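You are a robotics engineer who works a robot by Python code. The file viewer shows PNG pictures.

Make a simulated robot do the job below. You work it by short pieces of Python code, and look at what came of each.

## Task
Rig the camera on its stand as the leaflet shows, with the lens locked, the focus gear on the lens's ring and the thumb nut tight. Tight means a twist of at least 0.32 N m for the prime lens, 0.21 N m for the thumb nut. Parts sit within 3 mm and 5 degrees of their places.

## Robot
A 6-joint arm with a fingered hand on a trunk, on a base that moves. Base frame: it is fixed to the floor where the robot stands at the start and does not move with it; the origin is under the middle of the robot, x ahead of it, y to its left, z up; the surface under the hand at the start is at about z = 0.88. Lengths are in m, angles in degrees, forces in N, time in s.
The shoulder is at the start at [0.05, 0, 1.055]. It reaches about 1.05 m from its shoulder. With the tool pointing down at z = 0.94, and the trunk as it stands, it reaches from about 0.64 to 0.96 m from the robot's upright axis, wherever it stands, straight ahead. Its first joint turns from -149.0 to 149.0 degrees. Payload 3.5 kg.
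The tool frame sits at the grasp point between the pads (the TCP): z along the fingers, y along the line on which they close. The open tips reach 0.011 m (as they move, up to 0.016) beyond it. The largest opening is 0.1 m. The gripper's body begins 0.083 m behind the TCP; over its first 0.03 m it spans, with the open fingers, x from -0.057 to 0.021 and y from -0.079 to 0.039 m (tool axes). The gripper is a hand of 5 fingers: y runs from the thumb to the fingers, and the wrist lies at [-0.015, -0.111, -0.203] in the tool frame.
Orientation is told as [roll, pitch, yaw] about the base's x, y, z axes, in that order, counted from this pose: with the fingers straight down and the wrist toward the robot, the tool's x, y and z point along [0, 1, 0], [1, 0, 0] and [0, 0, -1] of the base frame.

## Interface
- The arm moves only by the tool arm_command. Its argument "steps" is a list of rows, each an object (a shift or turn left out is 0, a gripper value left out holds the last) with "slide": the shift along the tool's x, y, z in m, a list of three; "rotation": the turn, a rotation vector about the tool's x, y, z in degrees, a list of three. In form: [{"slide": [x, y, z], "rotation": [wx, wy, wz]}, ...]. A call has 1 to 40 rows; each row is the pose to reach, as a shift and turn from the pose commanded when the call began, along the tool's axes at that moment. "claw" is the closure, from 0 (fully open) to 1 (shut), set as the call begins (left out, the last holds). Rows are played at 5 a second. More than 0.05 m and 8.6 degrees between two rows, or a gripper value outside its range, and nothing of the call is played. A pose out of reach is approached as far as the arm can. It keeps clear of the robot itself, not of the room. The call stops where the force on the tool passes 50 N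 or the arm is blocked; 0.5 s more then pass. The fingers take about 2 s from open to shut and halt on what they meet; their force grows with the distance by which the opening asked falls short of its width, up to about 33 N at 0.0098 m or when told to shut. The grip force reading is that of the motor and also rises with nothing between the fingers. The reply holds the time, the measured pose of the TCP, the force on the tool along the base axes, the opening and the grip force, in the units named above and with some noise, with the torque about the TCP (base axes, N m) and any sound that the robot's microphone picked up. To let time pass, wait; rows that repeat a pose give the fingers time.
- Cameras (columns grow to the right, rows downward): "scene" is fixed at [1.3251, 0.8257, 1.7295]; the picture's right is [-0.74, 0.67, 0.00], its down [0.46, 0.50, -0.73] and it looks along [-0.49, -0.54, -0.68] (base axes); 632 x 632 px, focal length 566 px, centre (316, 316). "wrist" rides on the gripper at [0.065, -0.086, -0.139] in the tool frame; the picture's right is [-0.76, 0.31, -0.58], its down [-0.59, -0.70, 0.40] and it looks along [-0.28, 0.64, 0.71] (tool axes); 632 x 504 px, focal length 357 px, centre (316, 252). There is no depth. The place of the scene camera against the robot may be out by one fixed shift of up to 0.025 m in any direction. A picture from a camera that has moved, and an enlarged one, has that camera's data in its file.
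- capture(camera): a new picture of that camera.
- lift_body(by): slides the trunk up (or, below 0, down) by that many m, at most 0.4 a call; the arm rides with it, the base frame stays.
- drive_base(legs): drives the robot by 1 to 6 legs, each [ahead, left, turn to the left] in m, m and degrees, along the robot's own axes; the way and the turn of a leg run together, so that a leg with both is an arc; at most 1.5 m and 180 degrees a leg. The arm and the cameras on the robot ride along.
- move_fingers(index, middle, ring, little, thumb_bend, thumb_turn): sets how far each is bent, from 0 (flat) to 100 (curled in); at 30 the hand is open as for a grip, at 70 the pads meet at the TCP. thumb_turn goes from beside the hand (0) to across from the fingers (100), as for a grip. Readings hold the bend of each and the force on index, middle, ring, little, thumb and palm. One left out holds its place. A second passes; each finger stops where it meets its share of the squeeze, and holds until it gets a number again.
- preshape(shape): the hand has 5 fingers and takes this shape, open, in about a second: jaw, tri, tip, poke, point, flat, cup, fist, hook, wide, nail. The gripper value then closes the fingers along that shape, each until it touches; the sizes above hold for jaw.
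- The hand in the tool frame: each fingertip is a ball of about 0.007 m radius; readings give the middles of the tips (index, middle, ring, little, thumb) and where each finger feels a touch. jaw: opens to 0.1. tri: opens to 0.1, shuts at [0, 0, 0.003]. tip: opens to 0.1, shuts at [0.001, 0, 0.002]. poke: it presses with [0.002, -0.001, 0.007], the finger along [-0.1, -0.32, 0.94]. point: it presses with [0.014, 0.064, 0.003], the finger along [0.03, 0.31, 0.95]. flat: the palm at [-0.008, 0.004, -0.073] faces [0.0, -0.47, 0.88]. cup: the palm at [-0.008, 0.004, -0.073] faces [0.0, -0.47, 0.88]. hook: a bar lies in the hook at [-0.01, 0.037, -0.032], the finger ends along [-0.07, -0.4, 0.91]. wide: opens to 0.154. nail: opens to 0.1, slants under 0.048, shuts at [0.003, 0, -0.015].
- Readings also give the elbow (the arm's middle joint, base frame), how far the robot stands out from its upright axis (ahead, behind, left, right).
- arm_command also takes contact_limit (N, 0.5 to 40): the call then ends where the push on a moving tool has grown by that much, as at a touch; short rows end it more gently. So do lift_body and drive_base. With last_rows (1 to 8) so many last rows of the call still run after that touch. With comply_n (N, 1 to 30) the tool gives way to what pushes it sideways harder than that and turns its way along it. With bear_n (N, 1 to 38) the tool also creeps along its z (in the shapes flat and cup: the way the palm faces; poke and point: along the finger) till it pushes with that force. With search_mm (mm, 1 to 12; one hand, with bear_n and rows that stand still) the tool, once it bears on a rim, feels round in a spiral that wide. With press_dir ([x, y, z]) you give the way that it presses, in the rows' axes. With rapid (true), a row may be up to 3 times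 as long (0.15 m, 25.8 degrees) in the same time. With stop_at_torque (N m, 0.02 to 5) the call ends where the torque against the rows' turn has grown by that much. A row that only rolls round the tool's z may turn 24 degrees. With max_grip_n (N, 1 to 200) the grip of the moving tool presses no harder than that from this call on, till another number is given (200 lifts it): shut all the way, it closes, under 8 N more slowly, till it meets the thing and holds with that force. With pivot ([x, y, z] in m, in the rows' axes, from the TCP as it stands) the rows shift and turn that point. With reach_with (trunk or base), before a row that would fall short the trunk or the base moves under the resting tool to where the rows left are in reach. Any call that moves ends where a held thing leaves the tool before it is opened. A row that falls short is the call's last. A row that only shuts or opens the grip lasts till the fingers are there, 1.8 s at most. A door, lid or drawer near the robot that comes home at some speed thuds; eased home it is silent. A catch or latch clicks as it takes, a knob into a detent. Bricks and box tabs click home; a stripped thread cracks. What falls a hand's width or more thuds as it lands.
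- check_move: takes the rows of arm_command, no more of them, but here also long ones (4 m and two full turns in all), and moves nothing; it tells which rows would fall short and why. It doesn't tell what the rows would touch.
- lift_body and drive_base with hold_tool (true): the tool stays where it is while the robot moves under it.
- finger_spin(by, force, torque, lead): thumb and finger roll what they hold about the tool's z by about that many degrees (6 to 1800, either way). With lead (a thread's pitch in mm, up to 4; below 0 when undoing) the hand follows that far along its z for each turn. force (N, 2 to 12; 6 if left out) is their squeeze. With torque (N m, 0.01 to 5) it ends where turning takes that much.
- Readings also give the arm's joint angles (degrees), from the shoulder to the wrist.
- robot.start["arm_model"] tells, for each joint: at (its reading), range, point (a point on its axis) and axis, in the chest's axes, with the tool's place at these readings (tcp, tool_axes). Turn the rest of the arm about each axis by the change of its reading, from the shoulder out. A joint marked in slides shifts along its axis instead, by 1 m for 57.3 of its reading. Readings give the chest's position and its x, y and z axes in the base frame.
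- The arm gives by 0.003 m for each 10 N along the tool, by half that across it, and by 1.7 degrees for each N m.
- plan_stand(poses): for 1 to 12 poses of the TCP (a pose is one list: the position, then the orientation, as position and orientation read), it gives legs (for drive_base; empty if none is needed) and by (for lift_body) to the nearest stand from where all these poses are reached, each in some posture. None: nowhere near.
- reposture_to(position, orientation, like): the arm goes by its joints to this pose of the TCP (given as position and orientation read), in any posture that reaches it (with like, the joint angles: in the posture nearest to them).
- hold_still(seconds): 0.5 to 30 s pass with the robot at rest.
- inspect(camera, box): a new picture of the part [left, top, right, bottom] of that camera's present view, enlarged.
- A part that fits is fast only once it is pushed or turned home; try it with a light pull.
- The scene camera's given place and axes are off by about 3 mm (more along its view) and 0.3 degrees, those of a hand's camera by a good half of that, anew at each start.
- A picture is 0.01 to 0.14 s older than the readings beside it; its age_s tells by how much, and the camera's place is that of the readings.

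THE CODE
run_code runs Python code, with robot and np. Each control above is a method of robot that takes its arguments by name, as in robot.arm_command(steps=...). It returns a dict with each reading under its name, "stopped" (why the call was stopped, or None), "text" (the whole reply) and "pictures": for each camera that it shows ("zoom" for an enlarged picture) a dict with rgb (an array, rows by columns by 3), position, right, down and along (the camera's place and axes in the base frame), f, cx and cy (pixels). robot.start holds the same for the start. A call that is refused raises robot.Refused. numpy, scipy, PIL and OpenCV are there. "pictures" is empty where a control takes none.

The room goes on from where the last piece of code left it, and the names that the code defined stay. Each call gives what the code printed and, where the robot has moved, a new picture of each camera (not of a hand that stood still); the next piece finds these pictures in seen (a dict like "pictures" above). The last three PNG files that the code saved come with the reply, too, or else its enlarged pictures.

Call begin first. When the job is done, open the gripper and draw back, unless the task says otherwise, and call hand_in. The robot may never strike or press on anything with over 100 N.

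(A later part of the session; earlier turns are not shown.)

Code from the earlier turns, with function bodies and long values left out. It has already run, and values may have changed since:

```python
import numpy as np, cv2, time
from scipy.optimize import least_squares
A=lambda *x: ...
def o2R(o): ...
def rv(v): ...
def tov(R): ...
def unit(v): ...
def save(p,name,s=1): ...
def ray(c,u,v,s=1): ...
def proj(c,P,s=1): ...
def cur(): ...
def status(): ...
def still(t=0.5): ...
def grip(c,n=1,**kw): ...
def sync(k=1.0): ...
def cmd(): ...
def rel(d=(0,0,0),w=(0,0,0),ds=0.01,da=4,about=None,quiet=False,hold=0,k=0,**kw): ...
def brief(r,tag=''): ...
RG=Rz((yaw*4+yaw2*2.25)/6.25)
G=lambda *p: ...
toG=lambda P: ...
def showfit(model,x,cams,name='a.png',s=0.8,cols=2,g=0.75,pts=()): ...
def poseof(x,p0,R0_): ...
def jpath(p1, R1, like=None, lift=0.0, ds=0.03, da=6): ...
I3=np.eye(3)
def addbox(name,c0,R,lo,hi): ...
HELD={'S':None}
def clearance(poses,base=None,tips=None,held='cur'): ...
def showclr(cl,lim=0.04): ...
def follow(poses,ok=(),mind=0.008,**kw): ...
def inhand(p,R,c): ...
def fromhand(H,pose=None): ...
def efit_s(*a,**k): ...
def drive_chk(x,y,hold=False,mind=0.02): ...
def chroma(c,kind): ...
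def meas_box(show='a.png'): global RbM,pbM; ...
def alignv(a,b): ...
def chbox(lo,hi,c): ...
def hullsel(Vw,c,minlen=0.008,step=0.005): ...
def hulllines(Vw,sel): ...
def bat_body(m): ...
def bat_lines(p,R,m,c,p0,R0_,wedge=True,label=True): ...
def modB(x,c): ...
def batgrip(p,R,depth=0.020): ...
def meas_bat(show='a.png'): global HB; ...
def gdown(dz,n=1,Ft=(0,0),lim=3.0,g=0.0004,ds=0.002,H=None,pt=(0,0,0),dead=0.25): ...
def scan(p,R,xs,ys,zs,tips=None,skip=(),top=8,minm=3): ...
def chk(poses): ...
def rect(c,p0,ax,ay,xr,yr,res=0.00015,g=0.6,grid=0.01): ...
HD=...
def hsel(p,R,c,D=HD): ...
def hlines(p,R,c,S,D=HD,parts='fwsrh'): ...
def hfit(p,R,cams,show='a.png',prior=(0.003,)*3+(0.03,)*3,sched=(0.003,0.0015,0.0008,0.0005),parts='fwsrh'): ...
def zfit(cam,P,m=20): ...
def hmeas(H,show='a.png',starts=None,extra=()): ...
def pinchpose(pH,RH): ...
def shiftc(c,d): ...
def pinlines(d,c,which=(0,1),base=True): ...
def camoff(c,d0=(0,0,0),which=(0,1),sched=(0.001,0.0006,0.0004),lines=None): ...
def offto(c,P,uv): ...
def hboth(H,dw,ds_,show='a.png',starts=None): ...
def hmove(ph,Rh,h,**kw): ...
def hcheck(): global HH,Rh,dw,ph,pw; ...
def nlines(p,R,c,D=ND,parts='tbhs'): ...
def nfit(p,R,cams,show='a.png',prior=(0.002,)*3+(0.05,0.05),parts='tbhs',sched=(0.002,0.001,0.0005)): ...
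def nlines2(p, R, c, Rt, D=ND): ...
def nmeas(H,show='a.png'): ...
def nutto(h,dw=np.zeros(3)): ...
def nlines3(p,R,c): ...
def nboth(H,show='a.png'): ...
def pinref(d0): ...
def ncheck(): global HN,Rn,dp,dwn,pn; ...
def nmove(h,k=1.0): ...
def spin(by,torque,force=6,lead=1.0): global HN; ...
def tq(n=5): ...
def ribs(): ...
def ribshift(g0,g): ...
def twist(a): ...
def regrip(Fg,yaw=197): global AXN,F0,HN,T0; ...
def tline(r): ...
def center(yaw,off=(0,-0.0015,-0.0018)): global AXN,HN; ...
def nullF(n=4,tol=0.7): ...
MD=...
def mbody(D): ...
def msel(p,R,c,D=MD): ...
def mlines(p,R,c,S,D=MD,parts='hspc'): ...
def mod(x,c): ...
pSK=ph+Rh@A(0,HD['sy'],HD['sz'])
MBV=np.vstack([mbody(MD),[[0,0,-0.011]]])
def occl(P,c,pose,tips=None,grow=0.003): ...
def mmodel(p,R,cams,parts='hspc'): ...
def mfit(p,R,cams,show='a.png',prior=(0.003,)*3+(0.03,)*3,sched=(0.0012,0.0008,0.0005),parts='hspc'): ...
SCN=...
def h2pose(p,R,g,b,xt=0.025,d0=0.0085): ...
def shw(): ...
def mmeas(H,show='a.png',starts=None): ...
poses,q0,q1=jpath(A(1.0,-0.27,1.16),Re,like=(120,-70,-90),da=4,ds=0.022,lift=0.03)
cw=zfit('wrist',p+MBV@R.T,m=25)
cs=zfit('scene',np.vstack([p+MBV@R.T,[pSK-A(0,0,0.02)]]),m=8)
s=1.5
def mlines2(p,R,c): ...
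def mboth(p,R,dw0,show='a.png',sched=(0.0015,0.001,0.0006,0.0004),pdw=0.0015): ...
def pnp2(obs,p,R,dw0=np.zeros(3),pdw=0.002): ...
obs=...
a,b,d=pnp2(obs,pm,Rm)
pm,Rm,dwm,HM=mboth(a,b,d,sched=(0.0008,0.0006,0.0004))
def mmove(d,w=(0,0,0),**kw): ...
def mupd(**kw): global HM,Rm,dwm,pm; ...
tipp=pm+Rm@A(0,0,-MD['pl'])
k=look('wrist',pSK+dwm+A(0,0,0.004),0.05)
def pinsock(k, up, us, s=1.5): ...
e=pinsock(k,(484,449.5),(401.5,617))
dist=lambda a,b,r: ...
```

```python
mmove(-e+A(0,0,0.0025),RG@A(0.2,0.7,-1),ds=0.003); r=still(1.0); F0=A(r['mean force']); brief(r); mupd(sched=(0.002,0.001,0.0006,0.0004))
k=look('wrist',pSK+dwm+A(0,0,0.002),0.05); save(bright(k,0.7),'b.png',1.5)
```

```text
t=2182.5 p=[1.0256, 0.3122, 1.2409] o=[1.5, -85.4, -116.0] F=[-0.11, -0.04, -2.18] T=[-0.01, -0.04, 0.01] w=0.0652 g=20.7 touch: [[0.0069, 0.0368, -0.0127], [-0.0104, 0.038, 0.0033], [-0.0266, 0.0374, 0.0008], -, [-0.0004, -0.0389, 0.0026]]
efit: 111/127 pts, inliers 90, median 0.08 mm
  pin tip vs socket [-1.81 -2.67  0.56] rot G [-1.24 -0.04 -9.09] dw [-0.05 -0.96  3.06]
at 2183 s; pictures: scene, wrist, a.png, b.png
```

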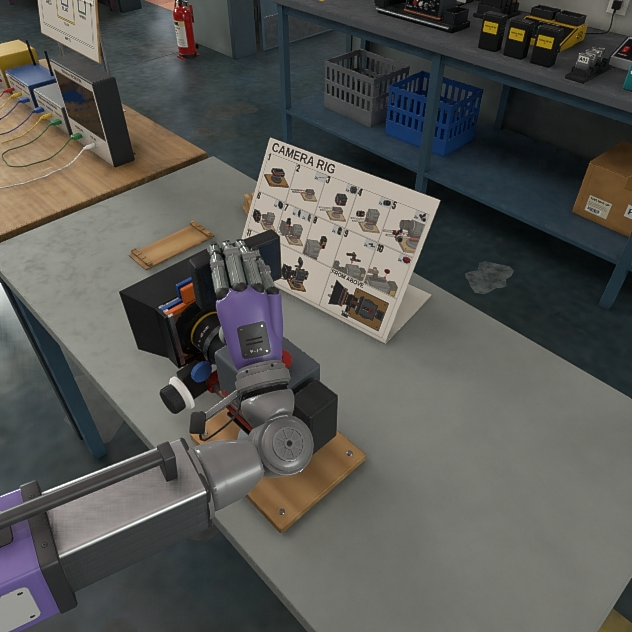

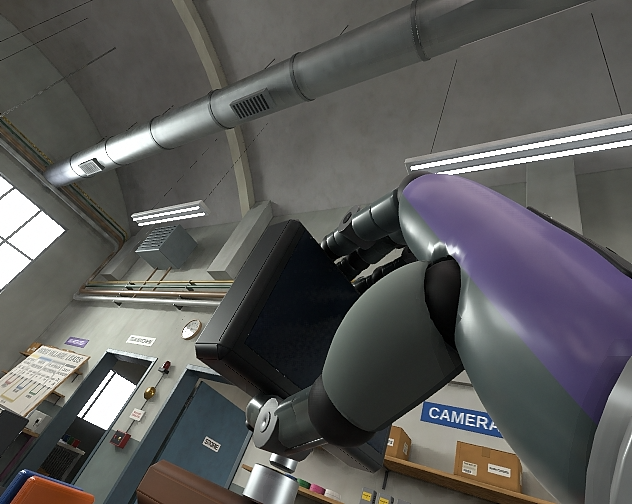

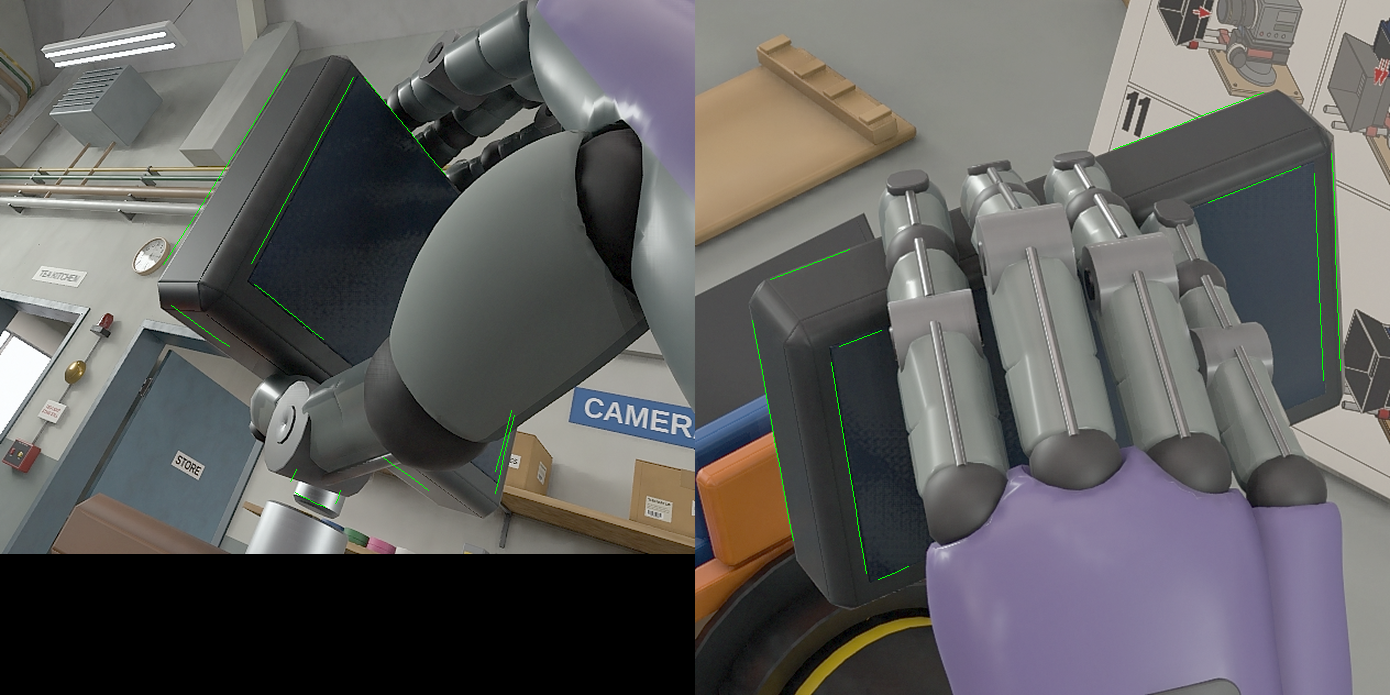

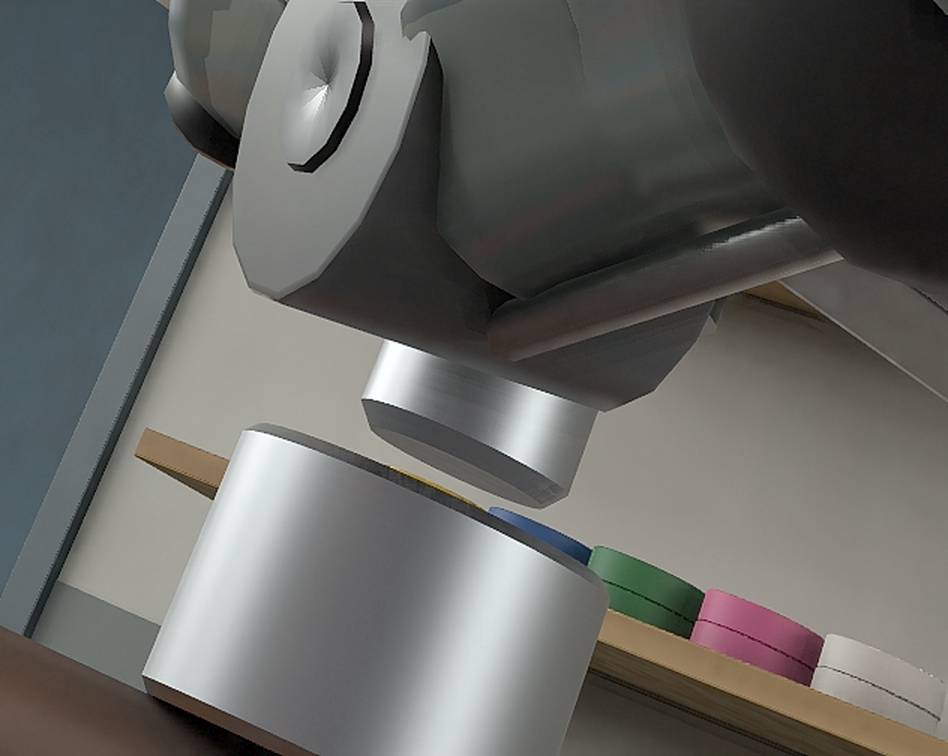

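```python
def mboth(p,R,dw0,show='a.png',sched=(0.0012,0.0008,0.0005,0.0004),pdw=0.002):
    cw=zfit('wrist',p+dw0+MBV@R.T,m=25); cs=zfit('scene',p+MBV@R.T,m=8); best=None
    def sc1(x,c): return mlines2(*poseof(x,p,R),c)
    # scene first, from a few starts
    bs=None
    for dd in [(0,0,0),(0,0,0.002),(0,0,-0.002),(0.002,0,0),(-0.002,0,0)]:
        x,n,N=efit_s(sc1,np.r_[dd,0,0,0],[cs],sched=(0.002,0.001,0.0005),prior=[0.001]*3+[0.01]*3,thr=1.2)
        if bs is None or n>bs[0]: bs=(n,x)
        if n>0.9*N: break
    x0=bs[1]
    def mod(x,c):
        a,b=poseof(x,p,R); return mlines2(a+(dw0+x[6:9] if c['cam']=='wrist' else 0),b,c)
    for dd in [(0,0,0)]+[s_*0.0015*v for s_ in(1,-1) for v in I3[::-1]]+[(0.001,-0.001,-0.002),(-0.001,0.001,0.002)]:
        x,n,N=efit_s(mod,np.r_[x0,A(dd)-x0[:3]],[cw,cs],sched=sched,prior=[0.003]*3+[0.03]*3+[pdw]*3,thr=1.2)
        if best is None or n>best[0]: best=(n,x,N)
        if n>0.88*N: break
    x=best[1]
    if show: showfit(mod,x,[cw,cs],show,s=1.1,g=0.6,cols=2)
    a,b=poseof(x,p,R); d=dw0+x[6:9]; tipp=a+b@A(0,0,-MD['pl'])
    print(f'  {best[0]}/{best[2]} pin tip vs socket',(RG.T@(tipp-pSK)*1000).round(2),'rot G',(RG.T@tov(b@RG.T)).round(2),'dw',(d*1000).round(2)); return a,b,d,inhand(a+d,b,cw)
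Rg=rv(RG@A(0.9,-0.3,0))@Rm
pm,Rm,dwm,HM=mboth(pm+A(0.001,0.0015,0.001),Rg,A(0.0005,-0.0015,0.0005))
e=pinsock(k,(465,447.5),(426,514.5)); print((RG.T@e*1000).round(2))
```

```text
107/127 pin tip vs socket [-0.91 -1.05  0.66] rot G [ 0.13 -0.64 -9.04] dw [0.92 0.86 0.98]
  wrist offset [ 0.5 -0.8 -0.2] view [-0.82 -0.57  0.09] miss 0.38
[-0.33  0.45  1.8 ]
at 2183 s; pictures: a.png
```

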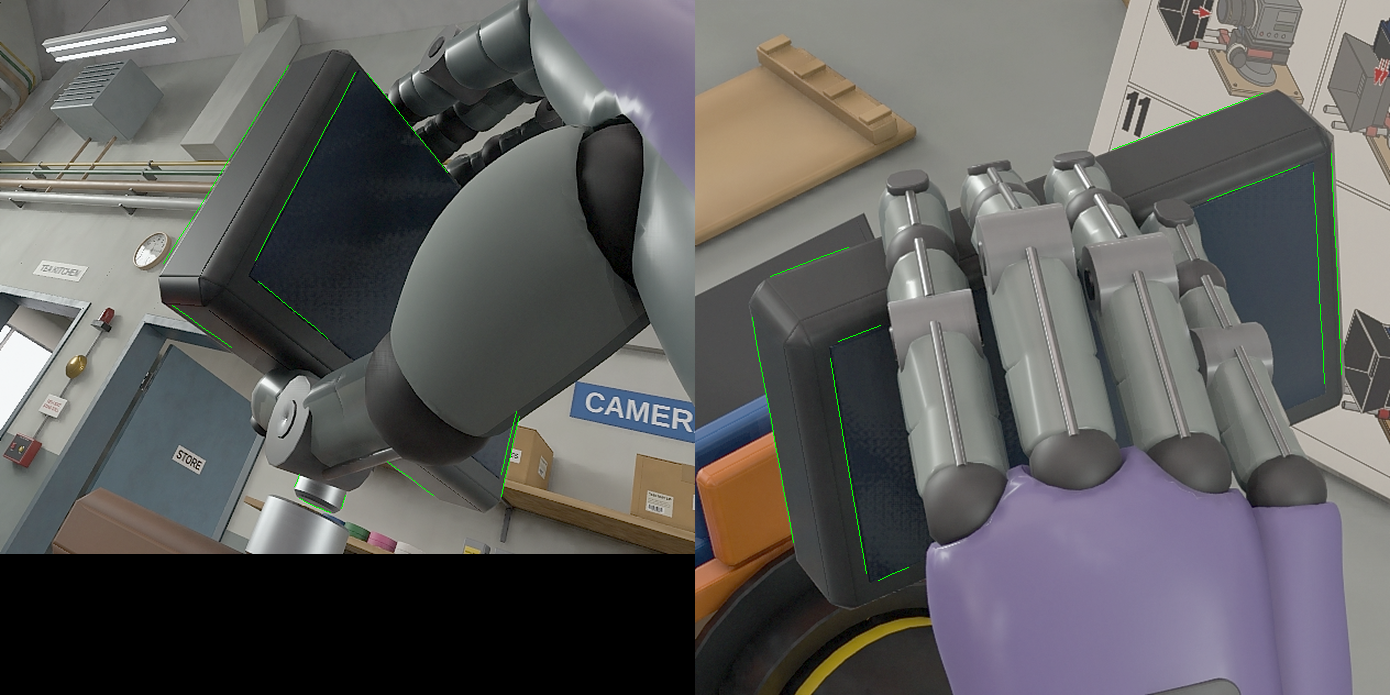

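```python
z0=cur()[0][2]
def down(dz,n,lim):
    dF=np.zeros(3)
    for i in range(n):
        r=rel(RG@A(*np.clip(dF[:2]*0.0003,-0.001,0.001),-dz),ds=0.002,quiet=True); h=[l for l in r['text'].split('\n') if 'heard' in l]; r=still(0.7); h+=[l for l in r['text'].split('\n') if 'heard' in l]
        dF=RG.T@(A(r['mean force'])-F0); print('G',(toG(cur()[0])*1000).round(1),'dz',round((z0-cur()[0][2])*1000,1),'dF',dF.round(1),'T',r['torque'],r['finger forces'],h)
        if dF[2]>lim or h or np.linalg.norm(dF[:2])>4: break
down(0.0018,8,3.0)
k=look('wrist',pSK+A(0,0,0.002),0.06); save(bright(k,0.7),'b.png',1.5)
```

```text
G [  20.9  -54.6 1238.4] dz 2.5 dF [0.2 0.1 0.1] T [0.01, -0.06, -0.01] [10.5, 6.7, 2.1, 0.0, 21.2, 0.0] []
G [  21.1  -55.2 1236.9] dz 4.0 dF [ 0.3 -0.3  1.2] T [-0.05, -0.04, 0.04] [10.2, 6.7, 2.2, 0.0, 20.4, 0.0] []
G [  22.2  -54.8 1235.4] dz 5.5 dF [ 0.2 -1.5  0.6] T [-0.11, -0.04, 0.06] [10.3, 6.4, 1.7, 0.0, 20.1, 0.0] []
G [  21.5  -54.7 1232.7] dz 8.2 dF [ 0.5 -1.4  0.7] T [-0.05, -0.04, 0.03] [10.4, 6.3, 1.8, 0.1, 20.0, 0.0] []
G [  21.4  -54.4 1231.2] dz 9.7 dF [ 0.8 -1.2  0.8] T [-0.09, -0.08, 0.0] [10.4, 6.3, 1.7, 0.0, 20.0, 0.0] []
G [  21.   -55.7 1228. ] dz 12.9 dF [ 0.4 -0.4  0.6] T [-0.04, -0.09, 0.0] [10.2, 6.6, 2.0, 0.0, 20.7, 0.1] []
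G [  22.9  -55.7 1227.7] dz 13.2 dF [ 0.4 -1.7 -0. ] T [0.04, -0.14, 0.09] [10.2, 6.4, 1.9, 0.1, 20.6, 0.1] ['heard: snap']
at 2192 s; pictures: scene, wrist, b.png
```

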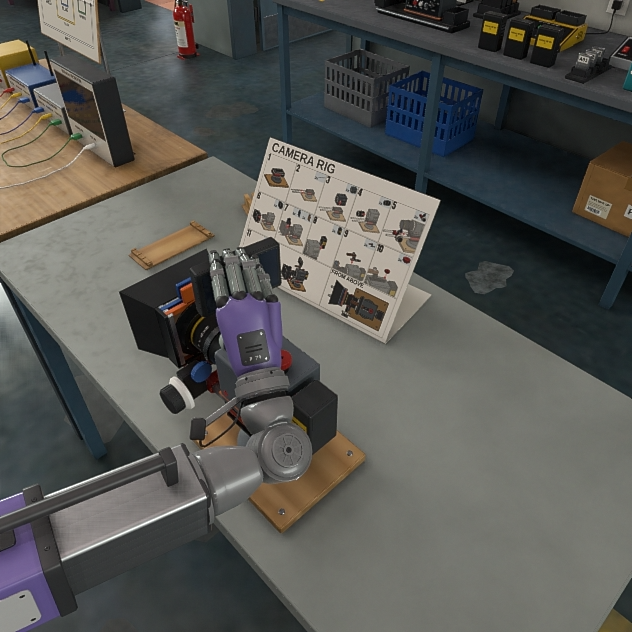

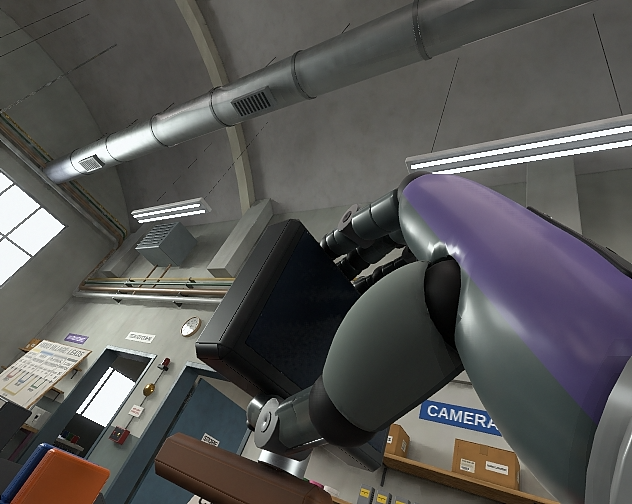

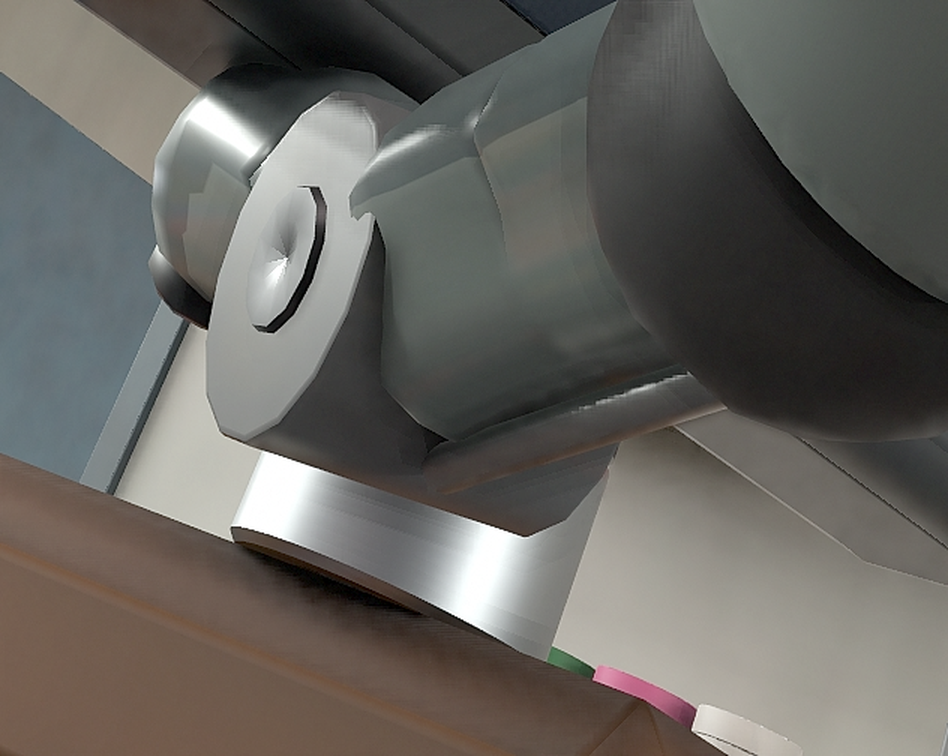

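```python
T,F=tq(6); p,R=cur(); print(T.round(3),(F-F0).round(2),'about socket',(T+np.cross(p-pSK,F)).round(3))
mupd()
AXS=pSK+dwm
def turn(a):
    r=rel((0,0,0),(0,0,a),about=AXS,da=1.0,quiet=True,contact_limit=5); h=[l for l in r['text'].split('\n') if 'heard' in l or 'stopped' in l]; T,F=tq(4); p,R=cur()
    print('turn',a,'dF',(RG.T@(F-F0)).round(1),'T about socket',(T+np.cross(p-pSK,F)).round(3),h); mupd()
turn(3)
```

```text
[-0.007 -0.145  0.032] [ 0.77 -2.14 -0.29] about socket [ 0.099 -0.053 -0.021]
  109/127 pin tip vs socket [ -0.94  -1.93 -12.43] rot G [ 0.37 -0.2  -9.22] dw [1.1  2.66 1.65]
turn 3 dF [ 0.5 -2.7  1.5] T about socket [ 0.107  0.008 -0.143] []
  114/127 pin tip vs socket [ -0.84  -2.   -12.35] rot G [ 0.28 -0.23 -9.09] dw [1.65 2.49 1.6 ]
at 2198 s; pictures: scene, wrist, a.png
```

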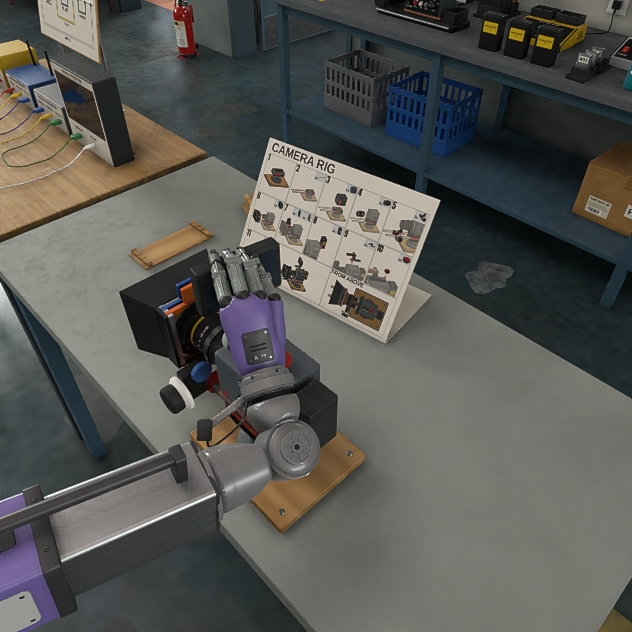

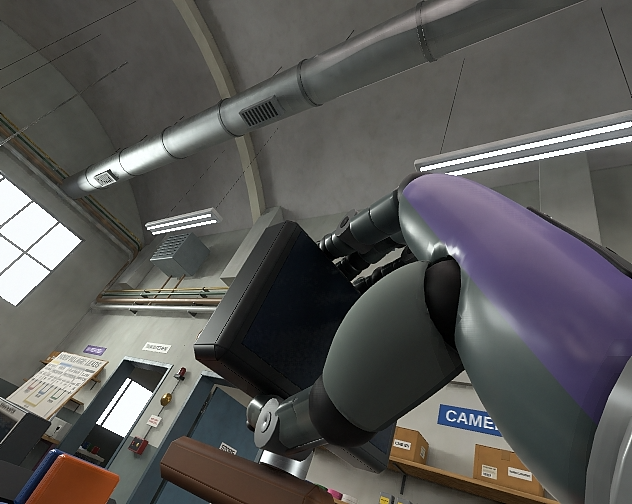

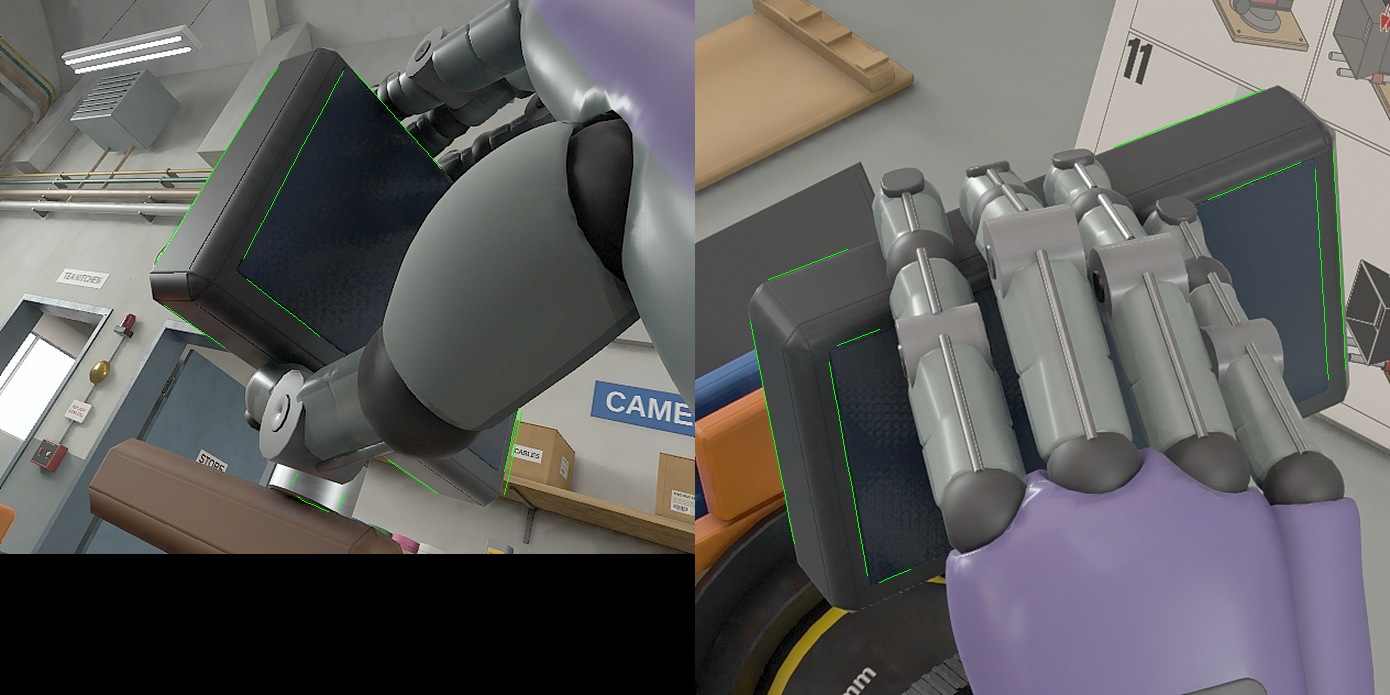

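```python
r=rel((0,0,0),(0,0,-3),about=AXS,da=1.0,quiet=True)
def stt(tag='',n=2):
    T=[];F=[];h=[]
    for i in range(n):
        r=still(0.5); T.append(r['torque']); F.append(r['mean force']); h+=[l for l in r['text'].split('\n') if 'heard' in l]
    T=np.mean(T,0); F=np.mean(F,0); p,R=cur(); Ts=RG.T@(T+np.cross(p-pSK,F)); dF=RG.T@(F-F0)
    print(tag,'G',(toG(p)*1000).round(1),'dF',dF.round(1),'Ts',Ts.round(2),r['finger forces'][:5],h); return dF,Ts,h
dF,Ts,h=stt()
for i in range(9):
    r=rel(RG@A(*np.clip(dF[:2]*0.0002,-0.0007,0.0007),0.0012),RG@A(np.clip(Ts[0]*2,-0.4,0.4),np.clip(Ts[1]*2,-0.4,0.4),0),about=AXS,quiet=True); h0=[l for l in r['text'].split('\n') if 'heard' in l]
    last=dF[2]; dF,Ts,h=stt(str(h0))
    if h or h0 or dF[2]<-12 or (last<-4 and dF[2]>last+3): break
mupd()
```

```text
G [  23.2  -55.5 1227.9] dF [ 1.8 -0.8  1.5] Ts [0.01 0.04 0.05] [14.7, 5.6, 1.4, 0.1, 22.2] []
[] G [  23.4  -55.6 1228.1] dF [ 0.8  0.9 -2.1] Ts [-0.09  0.12  0.09] [13.9, 5.3, 1.1, 0.1, 24.1] []
[] G [  22.3  -56.  1228.9] dF [-1.6  0.7 -4.3] Ts [-0.03 -0.12  0.11] [12.7, 4.8, 1.2, 0.1, 25.2] []
[] G [  23.6  -56.1 1229.7] dF [-0.4 -0.8 -8.1] Ts [0.03 0.13 0.05] [11.4, 4.3, 0.8, 0.1, 26.6] []
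['heard: pop'] G [  23.6  -55.3 1232.1] dF [ 1.3 -0.2  0.9] Ts [-0.    0.03  0.03] [13.6, 4.9, 1.5, 0.0, 21.9] []
  103/127 pin tip vs socket [ 0.34  0.21 -8.  ] rot G [  0.99  -0.2  -10.12] dw [1.87 1.85 0.04]
at 2206 s; pictures: scene, wrist, a.png
```

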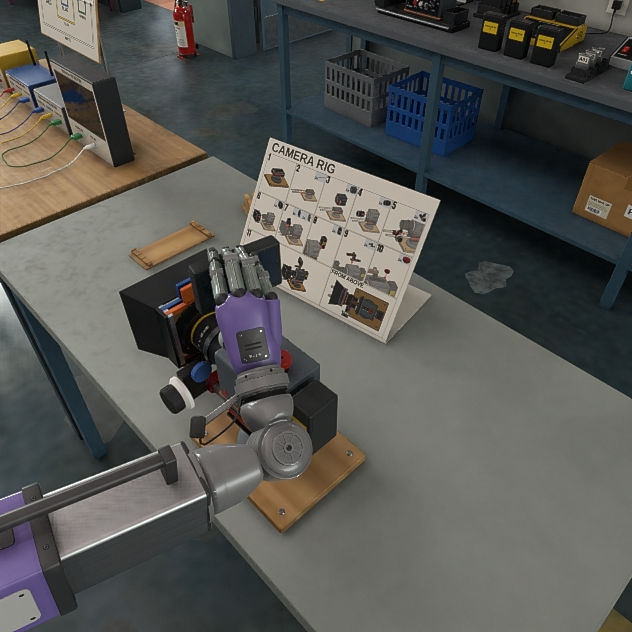

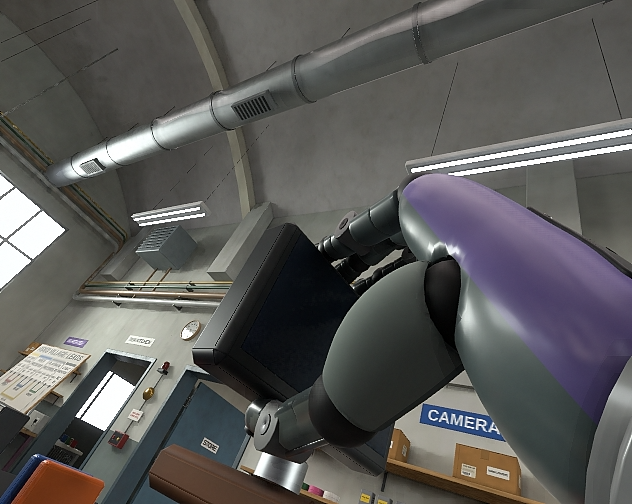

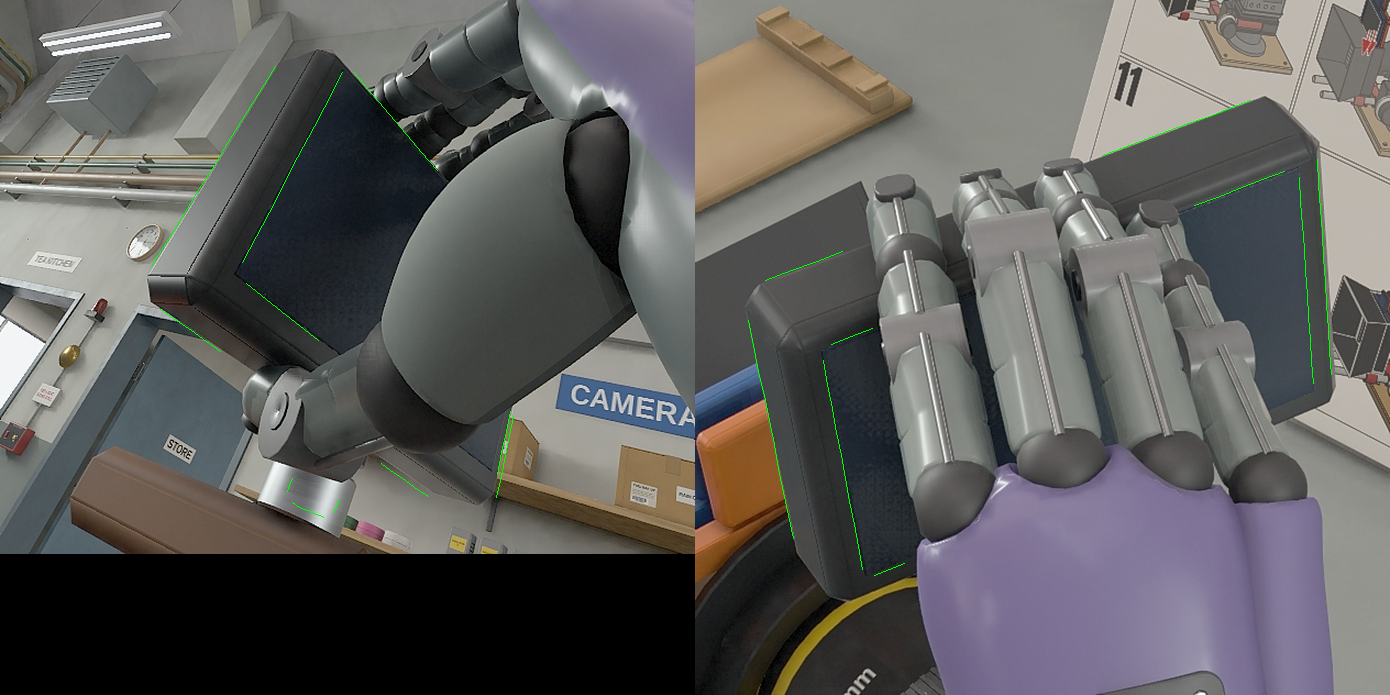

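```python
rel(RG@A(0.0003,0,0.0012),quiet=True); dF,Ts,h=stt()
for i in range(3):
    r=rel(RG@A(*np.clip(dF[:2]*0.00025,-0.0007,0.0007),0),RG@A(-0.25,0,3.1),about=AXS,da=1.0,quiet=True,contact_limit=4); h0=[l for l in r['text'].split('\n') if 'heard' in l or 'stopped' in l]
    dF,Ts,h=stt(str(h0)); mupd()
    if h or h0 or np.linalg.norm(dF)>4: break
print(showclr(clearance([cur()],held=None)))
k=look('scene',G(0.05,0.12,1.11),0.2,'b.png')
```

```text
G [  23.7  -55.2 1233.1] dF [0.  0.1 0.1] Ts [-0.03  0.01 -0.01] [13.5, 5.0, 1.5, 0.1, 22.0] []
[] G [  23.6  -54.1 1234.2] dF [0.1 0.4 0.1] Ts [-0.02  0.03  0.01] [10.6, 5.8, 2.0, 0.0, 20.4] []
  99/127 pin tip vs socket [-1.35 -1.86 -7.74] rot G [ 0.26 -0.   -6.98] dw [5.88 3.5  1.61]
[] G [  22.7  -52.9 1233.2] dF [ 0.1 -0.   0.4] Ts [ 0.01 -0.01 -0.02] [10.7, 5.8, 2.1, 0.0, 20.4] []
  99/127 pin tip vs socket [-0.84 -1.95 -7.29] rot G [-0.27 -0.08 -3.98] dw [1.04 3.03 1.03]
[] G [  22.9  -51.5 1233.4] dF [0.4 0.3 0.2] Ts [-0.01  0.01  0.  ] [10.7, 5.9, 2.1, 0.0, 20.6] []
  106/127 pin tip vs socket [-0.76 -2.23 -7.31] rot G [-1.06  0.08 -0.93] dw [2.13 2.23 1.16]
{'battery': (0, 'arm'), 'hsock': (7, 'finger4'), 'hwood': (16, 'finger4'), 'body': (25, 'wrist'), 'hpost': (35, 'finger4'), 'nut': (36, 'wrist')}
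at 2215 s; pictures: scene, wrist, a.png, b.png
```

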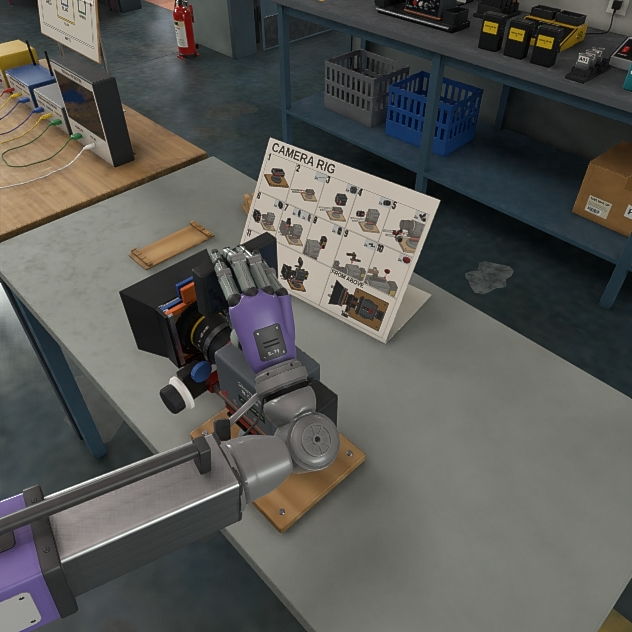

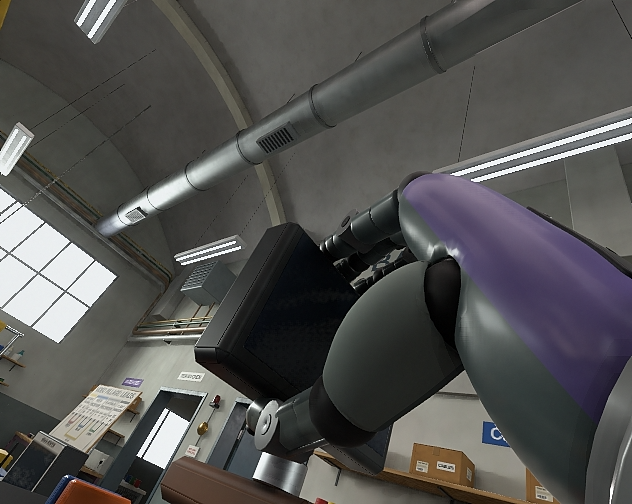

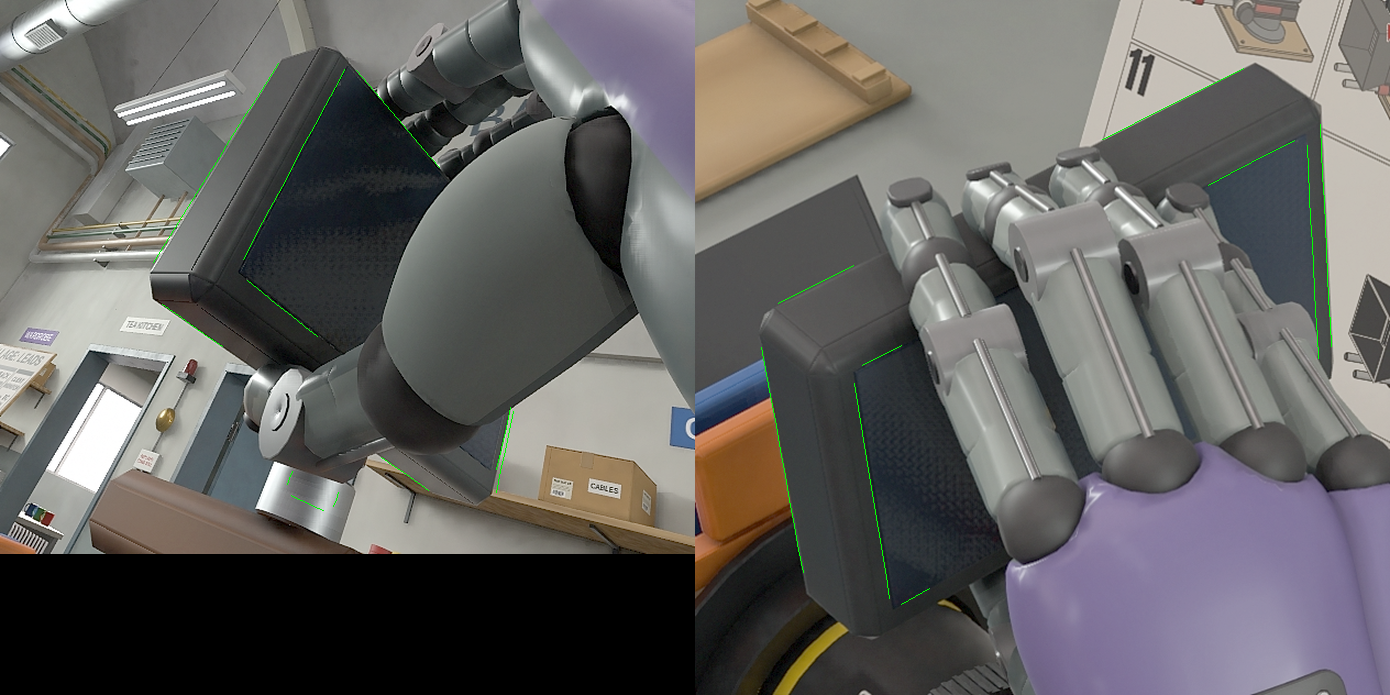

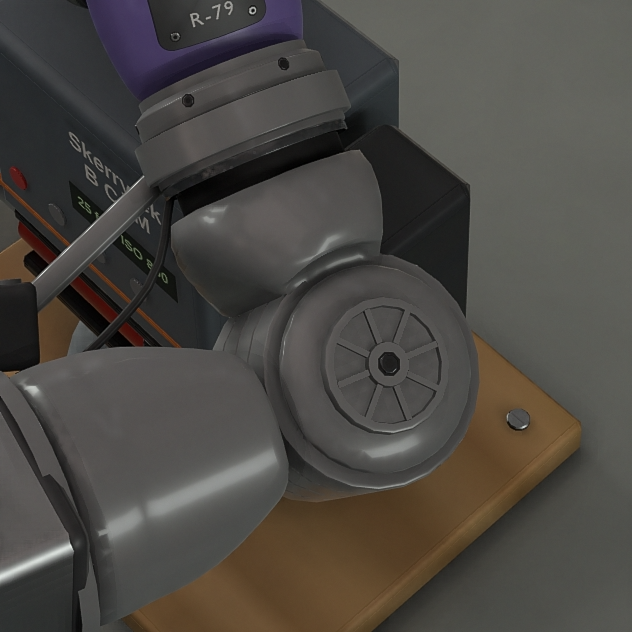

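```python
r=rel((0,0,0),RG@A(0.7,0,0.2),about=AXS-A(0,0,0.004),quiet=True); dF,Ts,h=stt(); mupd(show=None)
z0=cur()[0][2]; down(0.0014,6,6.0); mupd()
```

```text
G [  23.7  -52.  1232.6] dF [0.5 0.  0.3] Ts [-0.01  0.03 -0.02] [10.6, 5.8, 2.1, 0.0, 20.6] []
  96/127 pin tip vs socket [-0.85 -1.95 -8.35] rot G [ 0.01  0.07 -0.87] dw [3.11 2.68 0.32]
G [  23.3  -52.6 1233.2] dz -0.6 dF [ 0.1 -0.3  0.4] T [0.02, 0.01, -0.01] [10.2, 6.2, 2.2, 0.0, 20.8, 0.0] []
G [  23.4  -51.6 1230.8] dz 1.8 dF [-0.2 -0.7  0.7] T [-0.02, -0.04, 0.06] [10.6, 6.3, 2.2, 0.0, 20.8, 0.0] []
G [  22.8  -51.4 1229.1] dz 3.5 dF [-0.1 -0.2  0.4] T [0.0, -0.05, 0.04] [10.4, 6.2, 2.2, 0.0, 20.8, 0.0] []
G [  22.5  -51.4 1228.2] dz 4.4 dF [ 0.8 -0.6  1.4] T [0.08, -0.06, 0.01] [10.6, 6.4, 2.3, 0.0, 20.4, 0.1] ['heard: snap']
  96/127 pin tip vs socket [  0.43  -0.93 -11.79] rot G [ 0.46 -0.24 -0.85] dw [ 2.31  1.81 -3.38]
at 2221 s; pictures: scene, wrist, a.png
```

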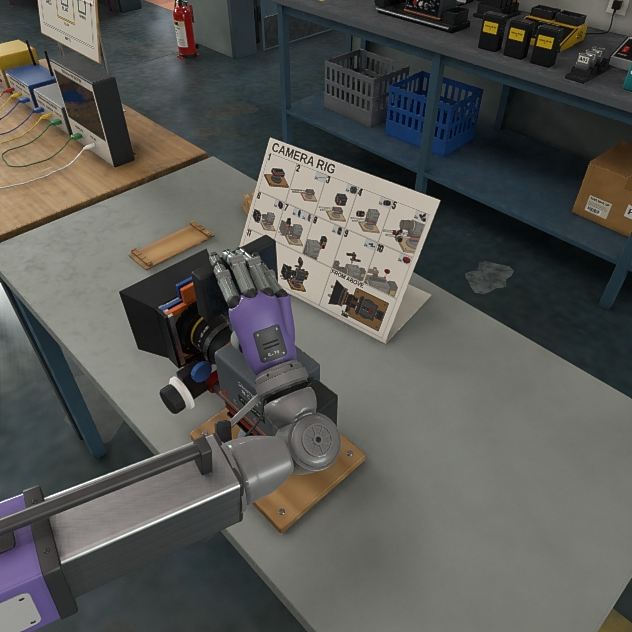

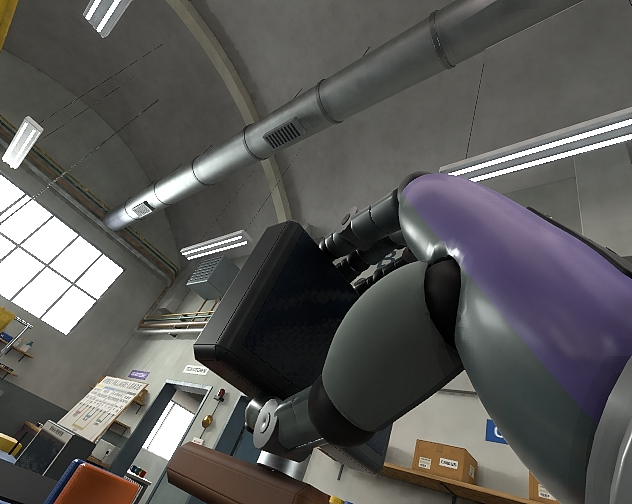

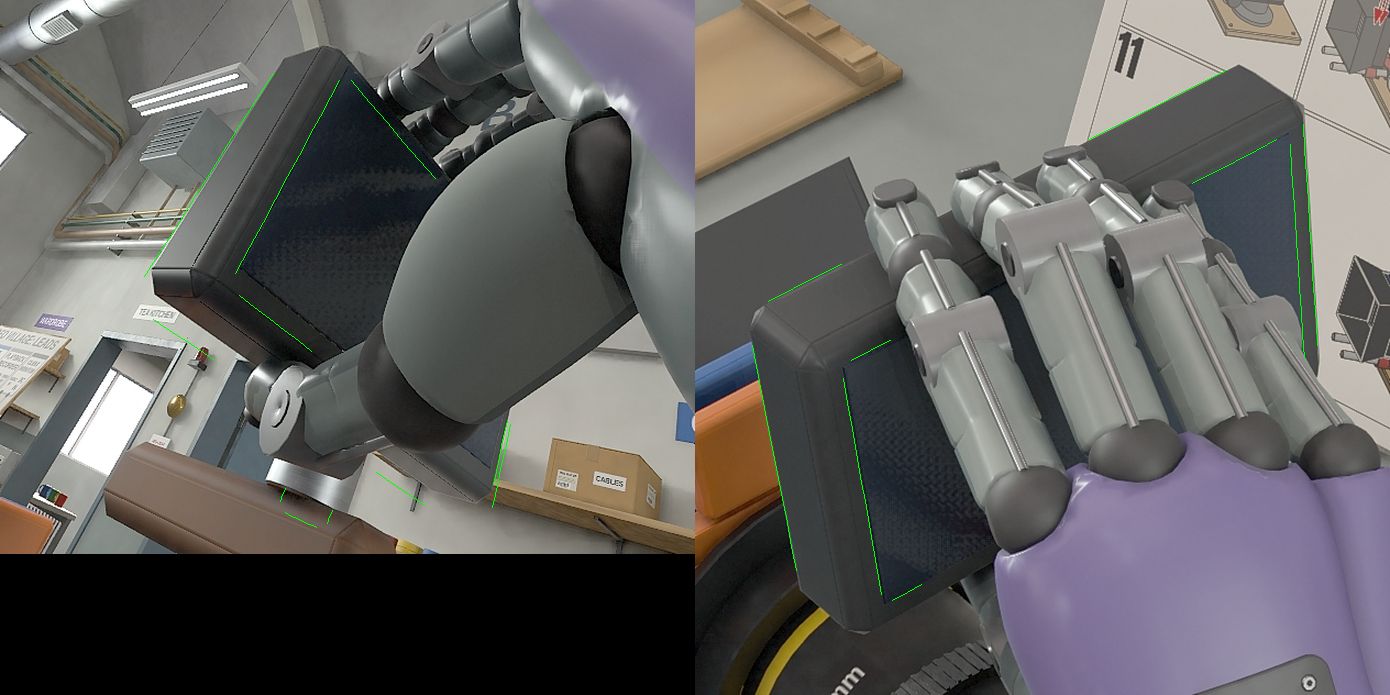

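```python
dF,Ts,h=stt()
for i in range(4):
    r=rel((0,0,0.0007),quiet=True); dF,Ts,h=stt(str([l for l in r['text'].split('\n') if 'heard' in l]))
    if dF[2]<-2: break
for i in range(4):
    r=rel((0,0,-0.0007),quiet=True); dF,Ts,h=stt(str([l for l in r['text'].split('\n') if 'heard' in l]))
    if dF[2]>0: break
grip(0.1,3); HELD['S']=None; sync(); r=still(0.6); brief(r)
addbox('monitor',pSK,RG,(-0.0625,-0.012,0.008),(0.0625,0.012,0.0835))
rel(RG@A(0.018,0.03,0.001),ds=0.005,contact_limit=3)
rel(RG@A(0.05,0.04,0.03),ds=0.012)
```

```text
G [  22.5  -51.4 1228.2] dF [ 0.6 -0.8  0.9] Ts [ 0.1  -0.07 -0.01] [10.6, 6.3, 2.4, 0.0, 20.5] []
[] G [  22.5  -51.4 1228.2] dF [ 0.8 -1.1  1.1] Ts [ 0.14 -0.06 -0.03] [10.5, 6.3, 2.4, 0.0, 20.5] []
[] G [  22.9  -51.4 1228.4] dF [-1.5 -0.1 -1.6] Ts [ 0.05 -0.1   0.02] [9.9, 5.9, 2.3, 0.1, 22.2] []
[] G [  21.8  -51.8 1228.6] dF [-0.4 -0.7 -6. ] Ts [ 0.06  0.06 -0.02] [9.2, 5.4, 2.1, 0.1, 24.9] []
[] G [  21.5  -51.9 1228.5] dF [ 2.1 -0.6 -4.5] Ts [ 0.11  0.15 -0.04] [9.8, 5.8, 1.5, 0.0, 23.3] []
[] G [  21.7  -51.9 1228.1] dF [ 0.8 -1.5  0.2] Ts [ 0.19 -0.01 -0.05] [11.0, 6.4, 1.6, 0.0, 20.7] []
grip t=2230.4 p=[1.0263, 0.3165, 1.2285] o=[-5.8, -85.6, -99.5] F=[0.4, -0.74, -0.28] T=[0.04, -0.01, -0.01] w=0.0902 g=0.0 
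  ff [0.0, 0.0, 0.1, 0.0, 0.0, 0.1]
 t=2231.0 p=[1.0263, 0.3164, 1.2286] o=[-5.8, -85.6, -99.5] F=[-0.22, 0.25, 0.19] T=[0.0, -0.01, 0.01] w=0.09 g=0.2 
rel t=2232.9 p=[1.0464, 0.346, 1.2304] o=[-5.8, -85.6, -99.7] F=[-0.1, -0.4, -0.8] T=[0.03, -0.01, -0.01] w=0.09 g=0.2 
rel t=2234.2 p=[1.0754, 0.3713, 1.2482] o=[-6.1, -85.8, -99.5] F=[-0.6, -0.1, -0.4] T=[-0.03, 0.01, 0.01] w=0.09 g=0.1 out of reach, approached as far as the arm can: row 4 (row 4: the arm would meet the robot's body; short by 0.004 m and 0.0 degrees)
at 2234 s; pictures: scene, wrist
```

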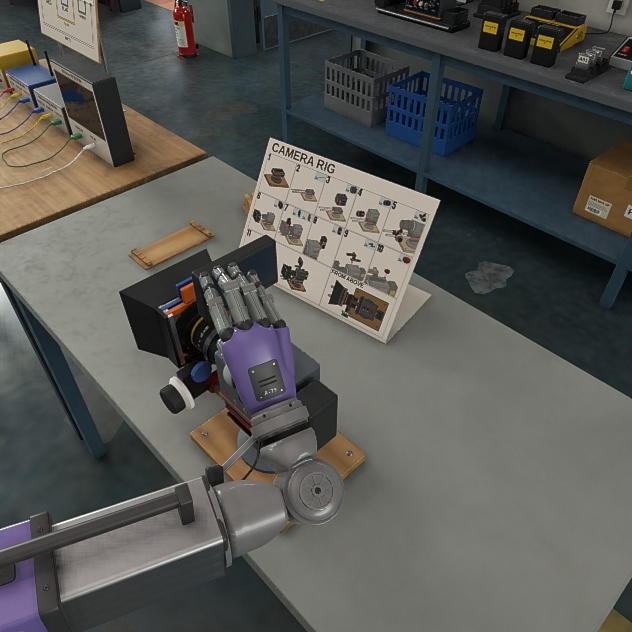

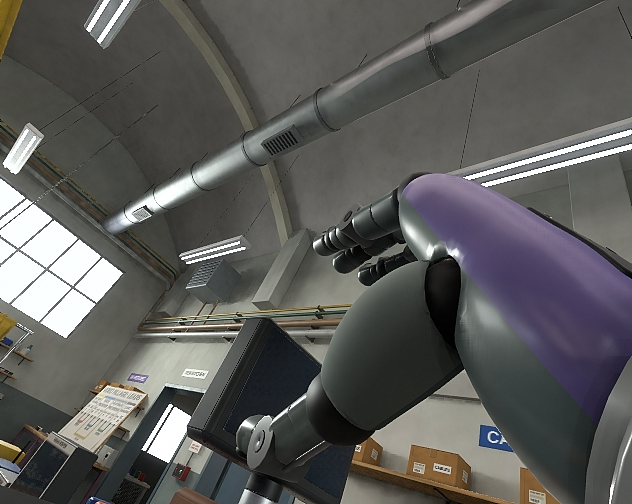

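```python
drive_chk(1.87,0.45); print(status(),cur()[0])
poses,q0,q1=jpath(A(1.22,0.50,1.25),o2R([0,0,180]),like=(0,-70,0),lift=0.04); print(q0.round(0),q1.round(0)); follow(poses,mind=0.02)
drive_chk(1.87,-0.15); print(status(),cur()[0]); still(0.5)
cs=zfit('scene',pSK+MBV@RG.T,m=8); pm,Rm=mfit(pSK,RG,[cs],'a.png',prior=(0.0007,)*3+(0.02,)*3,sched=(0.002,0.001,0.0005)); print('monitor',(toG(pm)*1000).round(2),(RG.T@tov(Rm@RG.T)).round(2))
k=look('scene',G(0,-0.07,1.08),0.52); save(k,'b.png',1.6)
```

```text
drive clr {'monitor': (38, 'finger4')}
drive t=2235.6 p=[1.199, 0.4274, 1.2471] o=[-5.5, -85.6, -100.1] F=[-0.2, -1.0, 0.4] T=[-0.05, 0.0, 0.03] w=0.09 g=0.1 
  base [  1.8667   0.454  179.4      1.2091]
q [16.9, 84.5, 0.0, 7.2, 122.4, -94.9, -94.0] base [  1.8667   0.454  179.4      1.2091] ff [0.1, 0.0, 0.1, 0.0, 0.0, 0.0] bend [34.0, 34.0, 34.0, 34.0, 34.0, 98.0] jaw
None [1.199  0.4274 1.2471]
[ 17.  85.   0.   7. 122. -95. -94.] [  6. 116.   0.   4.   4. -80.  -6.]
{}
23 rows; sweep [1.1348 0.3145 1.1612] [1.3591 0.5659 1.4   ] margin 15.4
Traceback (most recent call last):
  File "code325", line 2, in <module>
    poses,q0,q1=jpath(A(1.22,0.50,1.25),o2R([0,0,180]),like=(0,-70,0),lift=0.04); print(q0.round(0),q1.round(0)); follow(poses,mind=0.02)
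                                                                                                                  ~~~~~~^^^^^^^^^^^^^^^^^
Halt: row 1, 2, 3, 4, 5, 6, 7, 8 (row 1: the arm would meet the robot's body; short by 0.004 m and 2.0 degrees; another posture of the arm reaches the last pose; with reach_with the robot looks for a place from which the rows are in reach)
at 2236 s; pictures: scene, wrist
```

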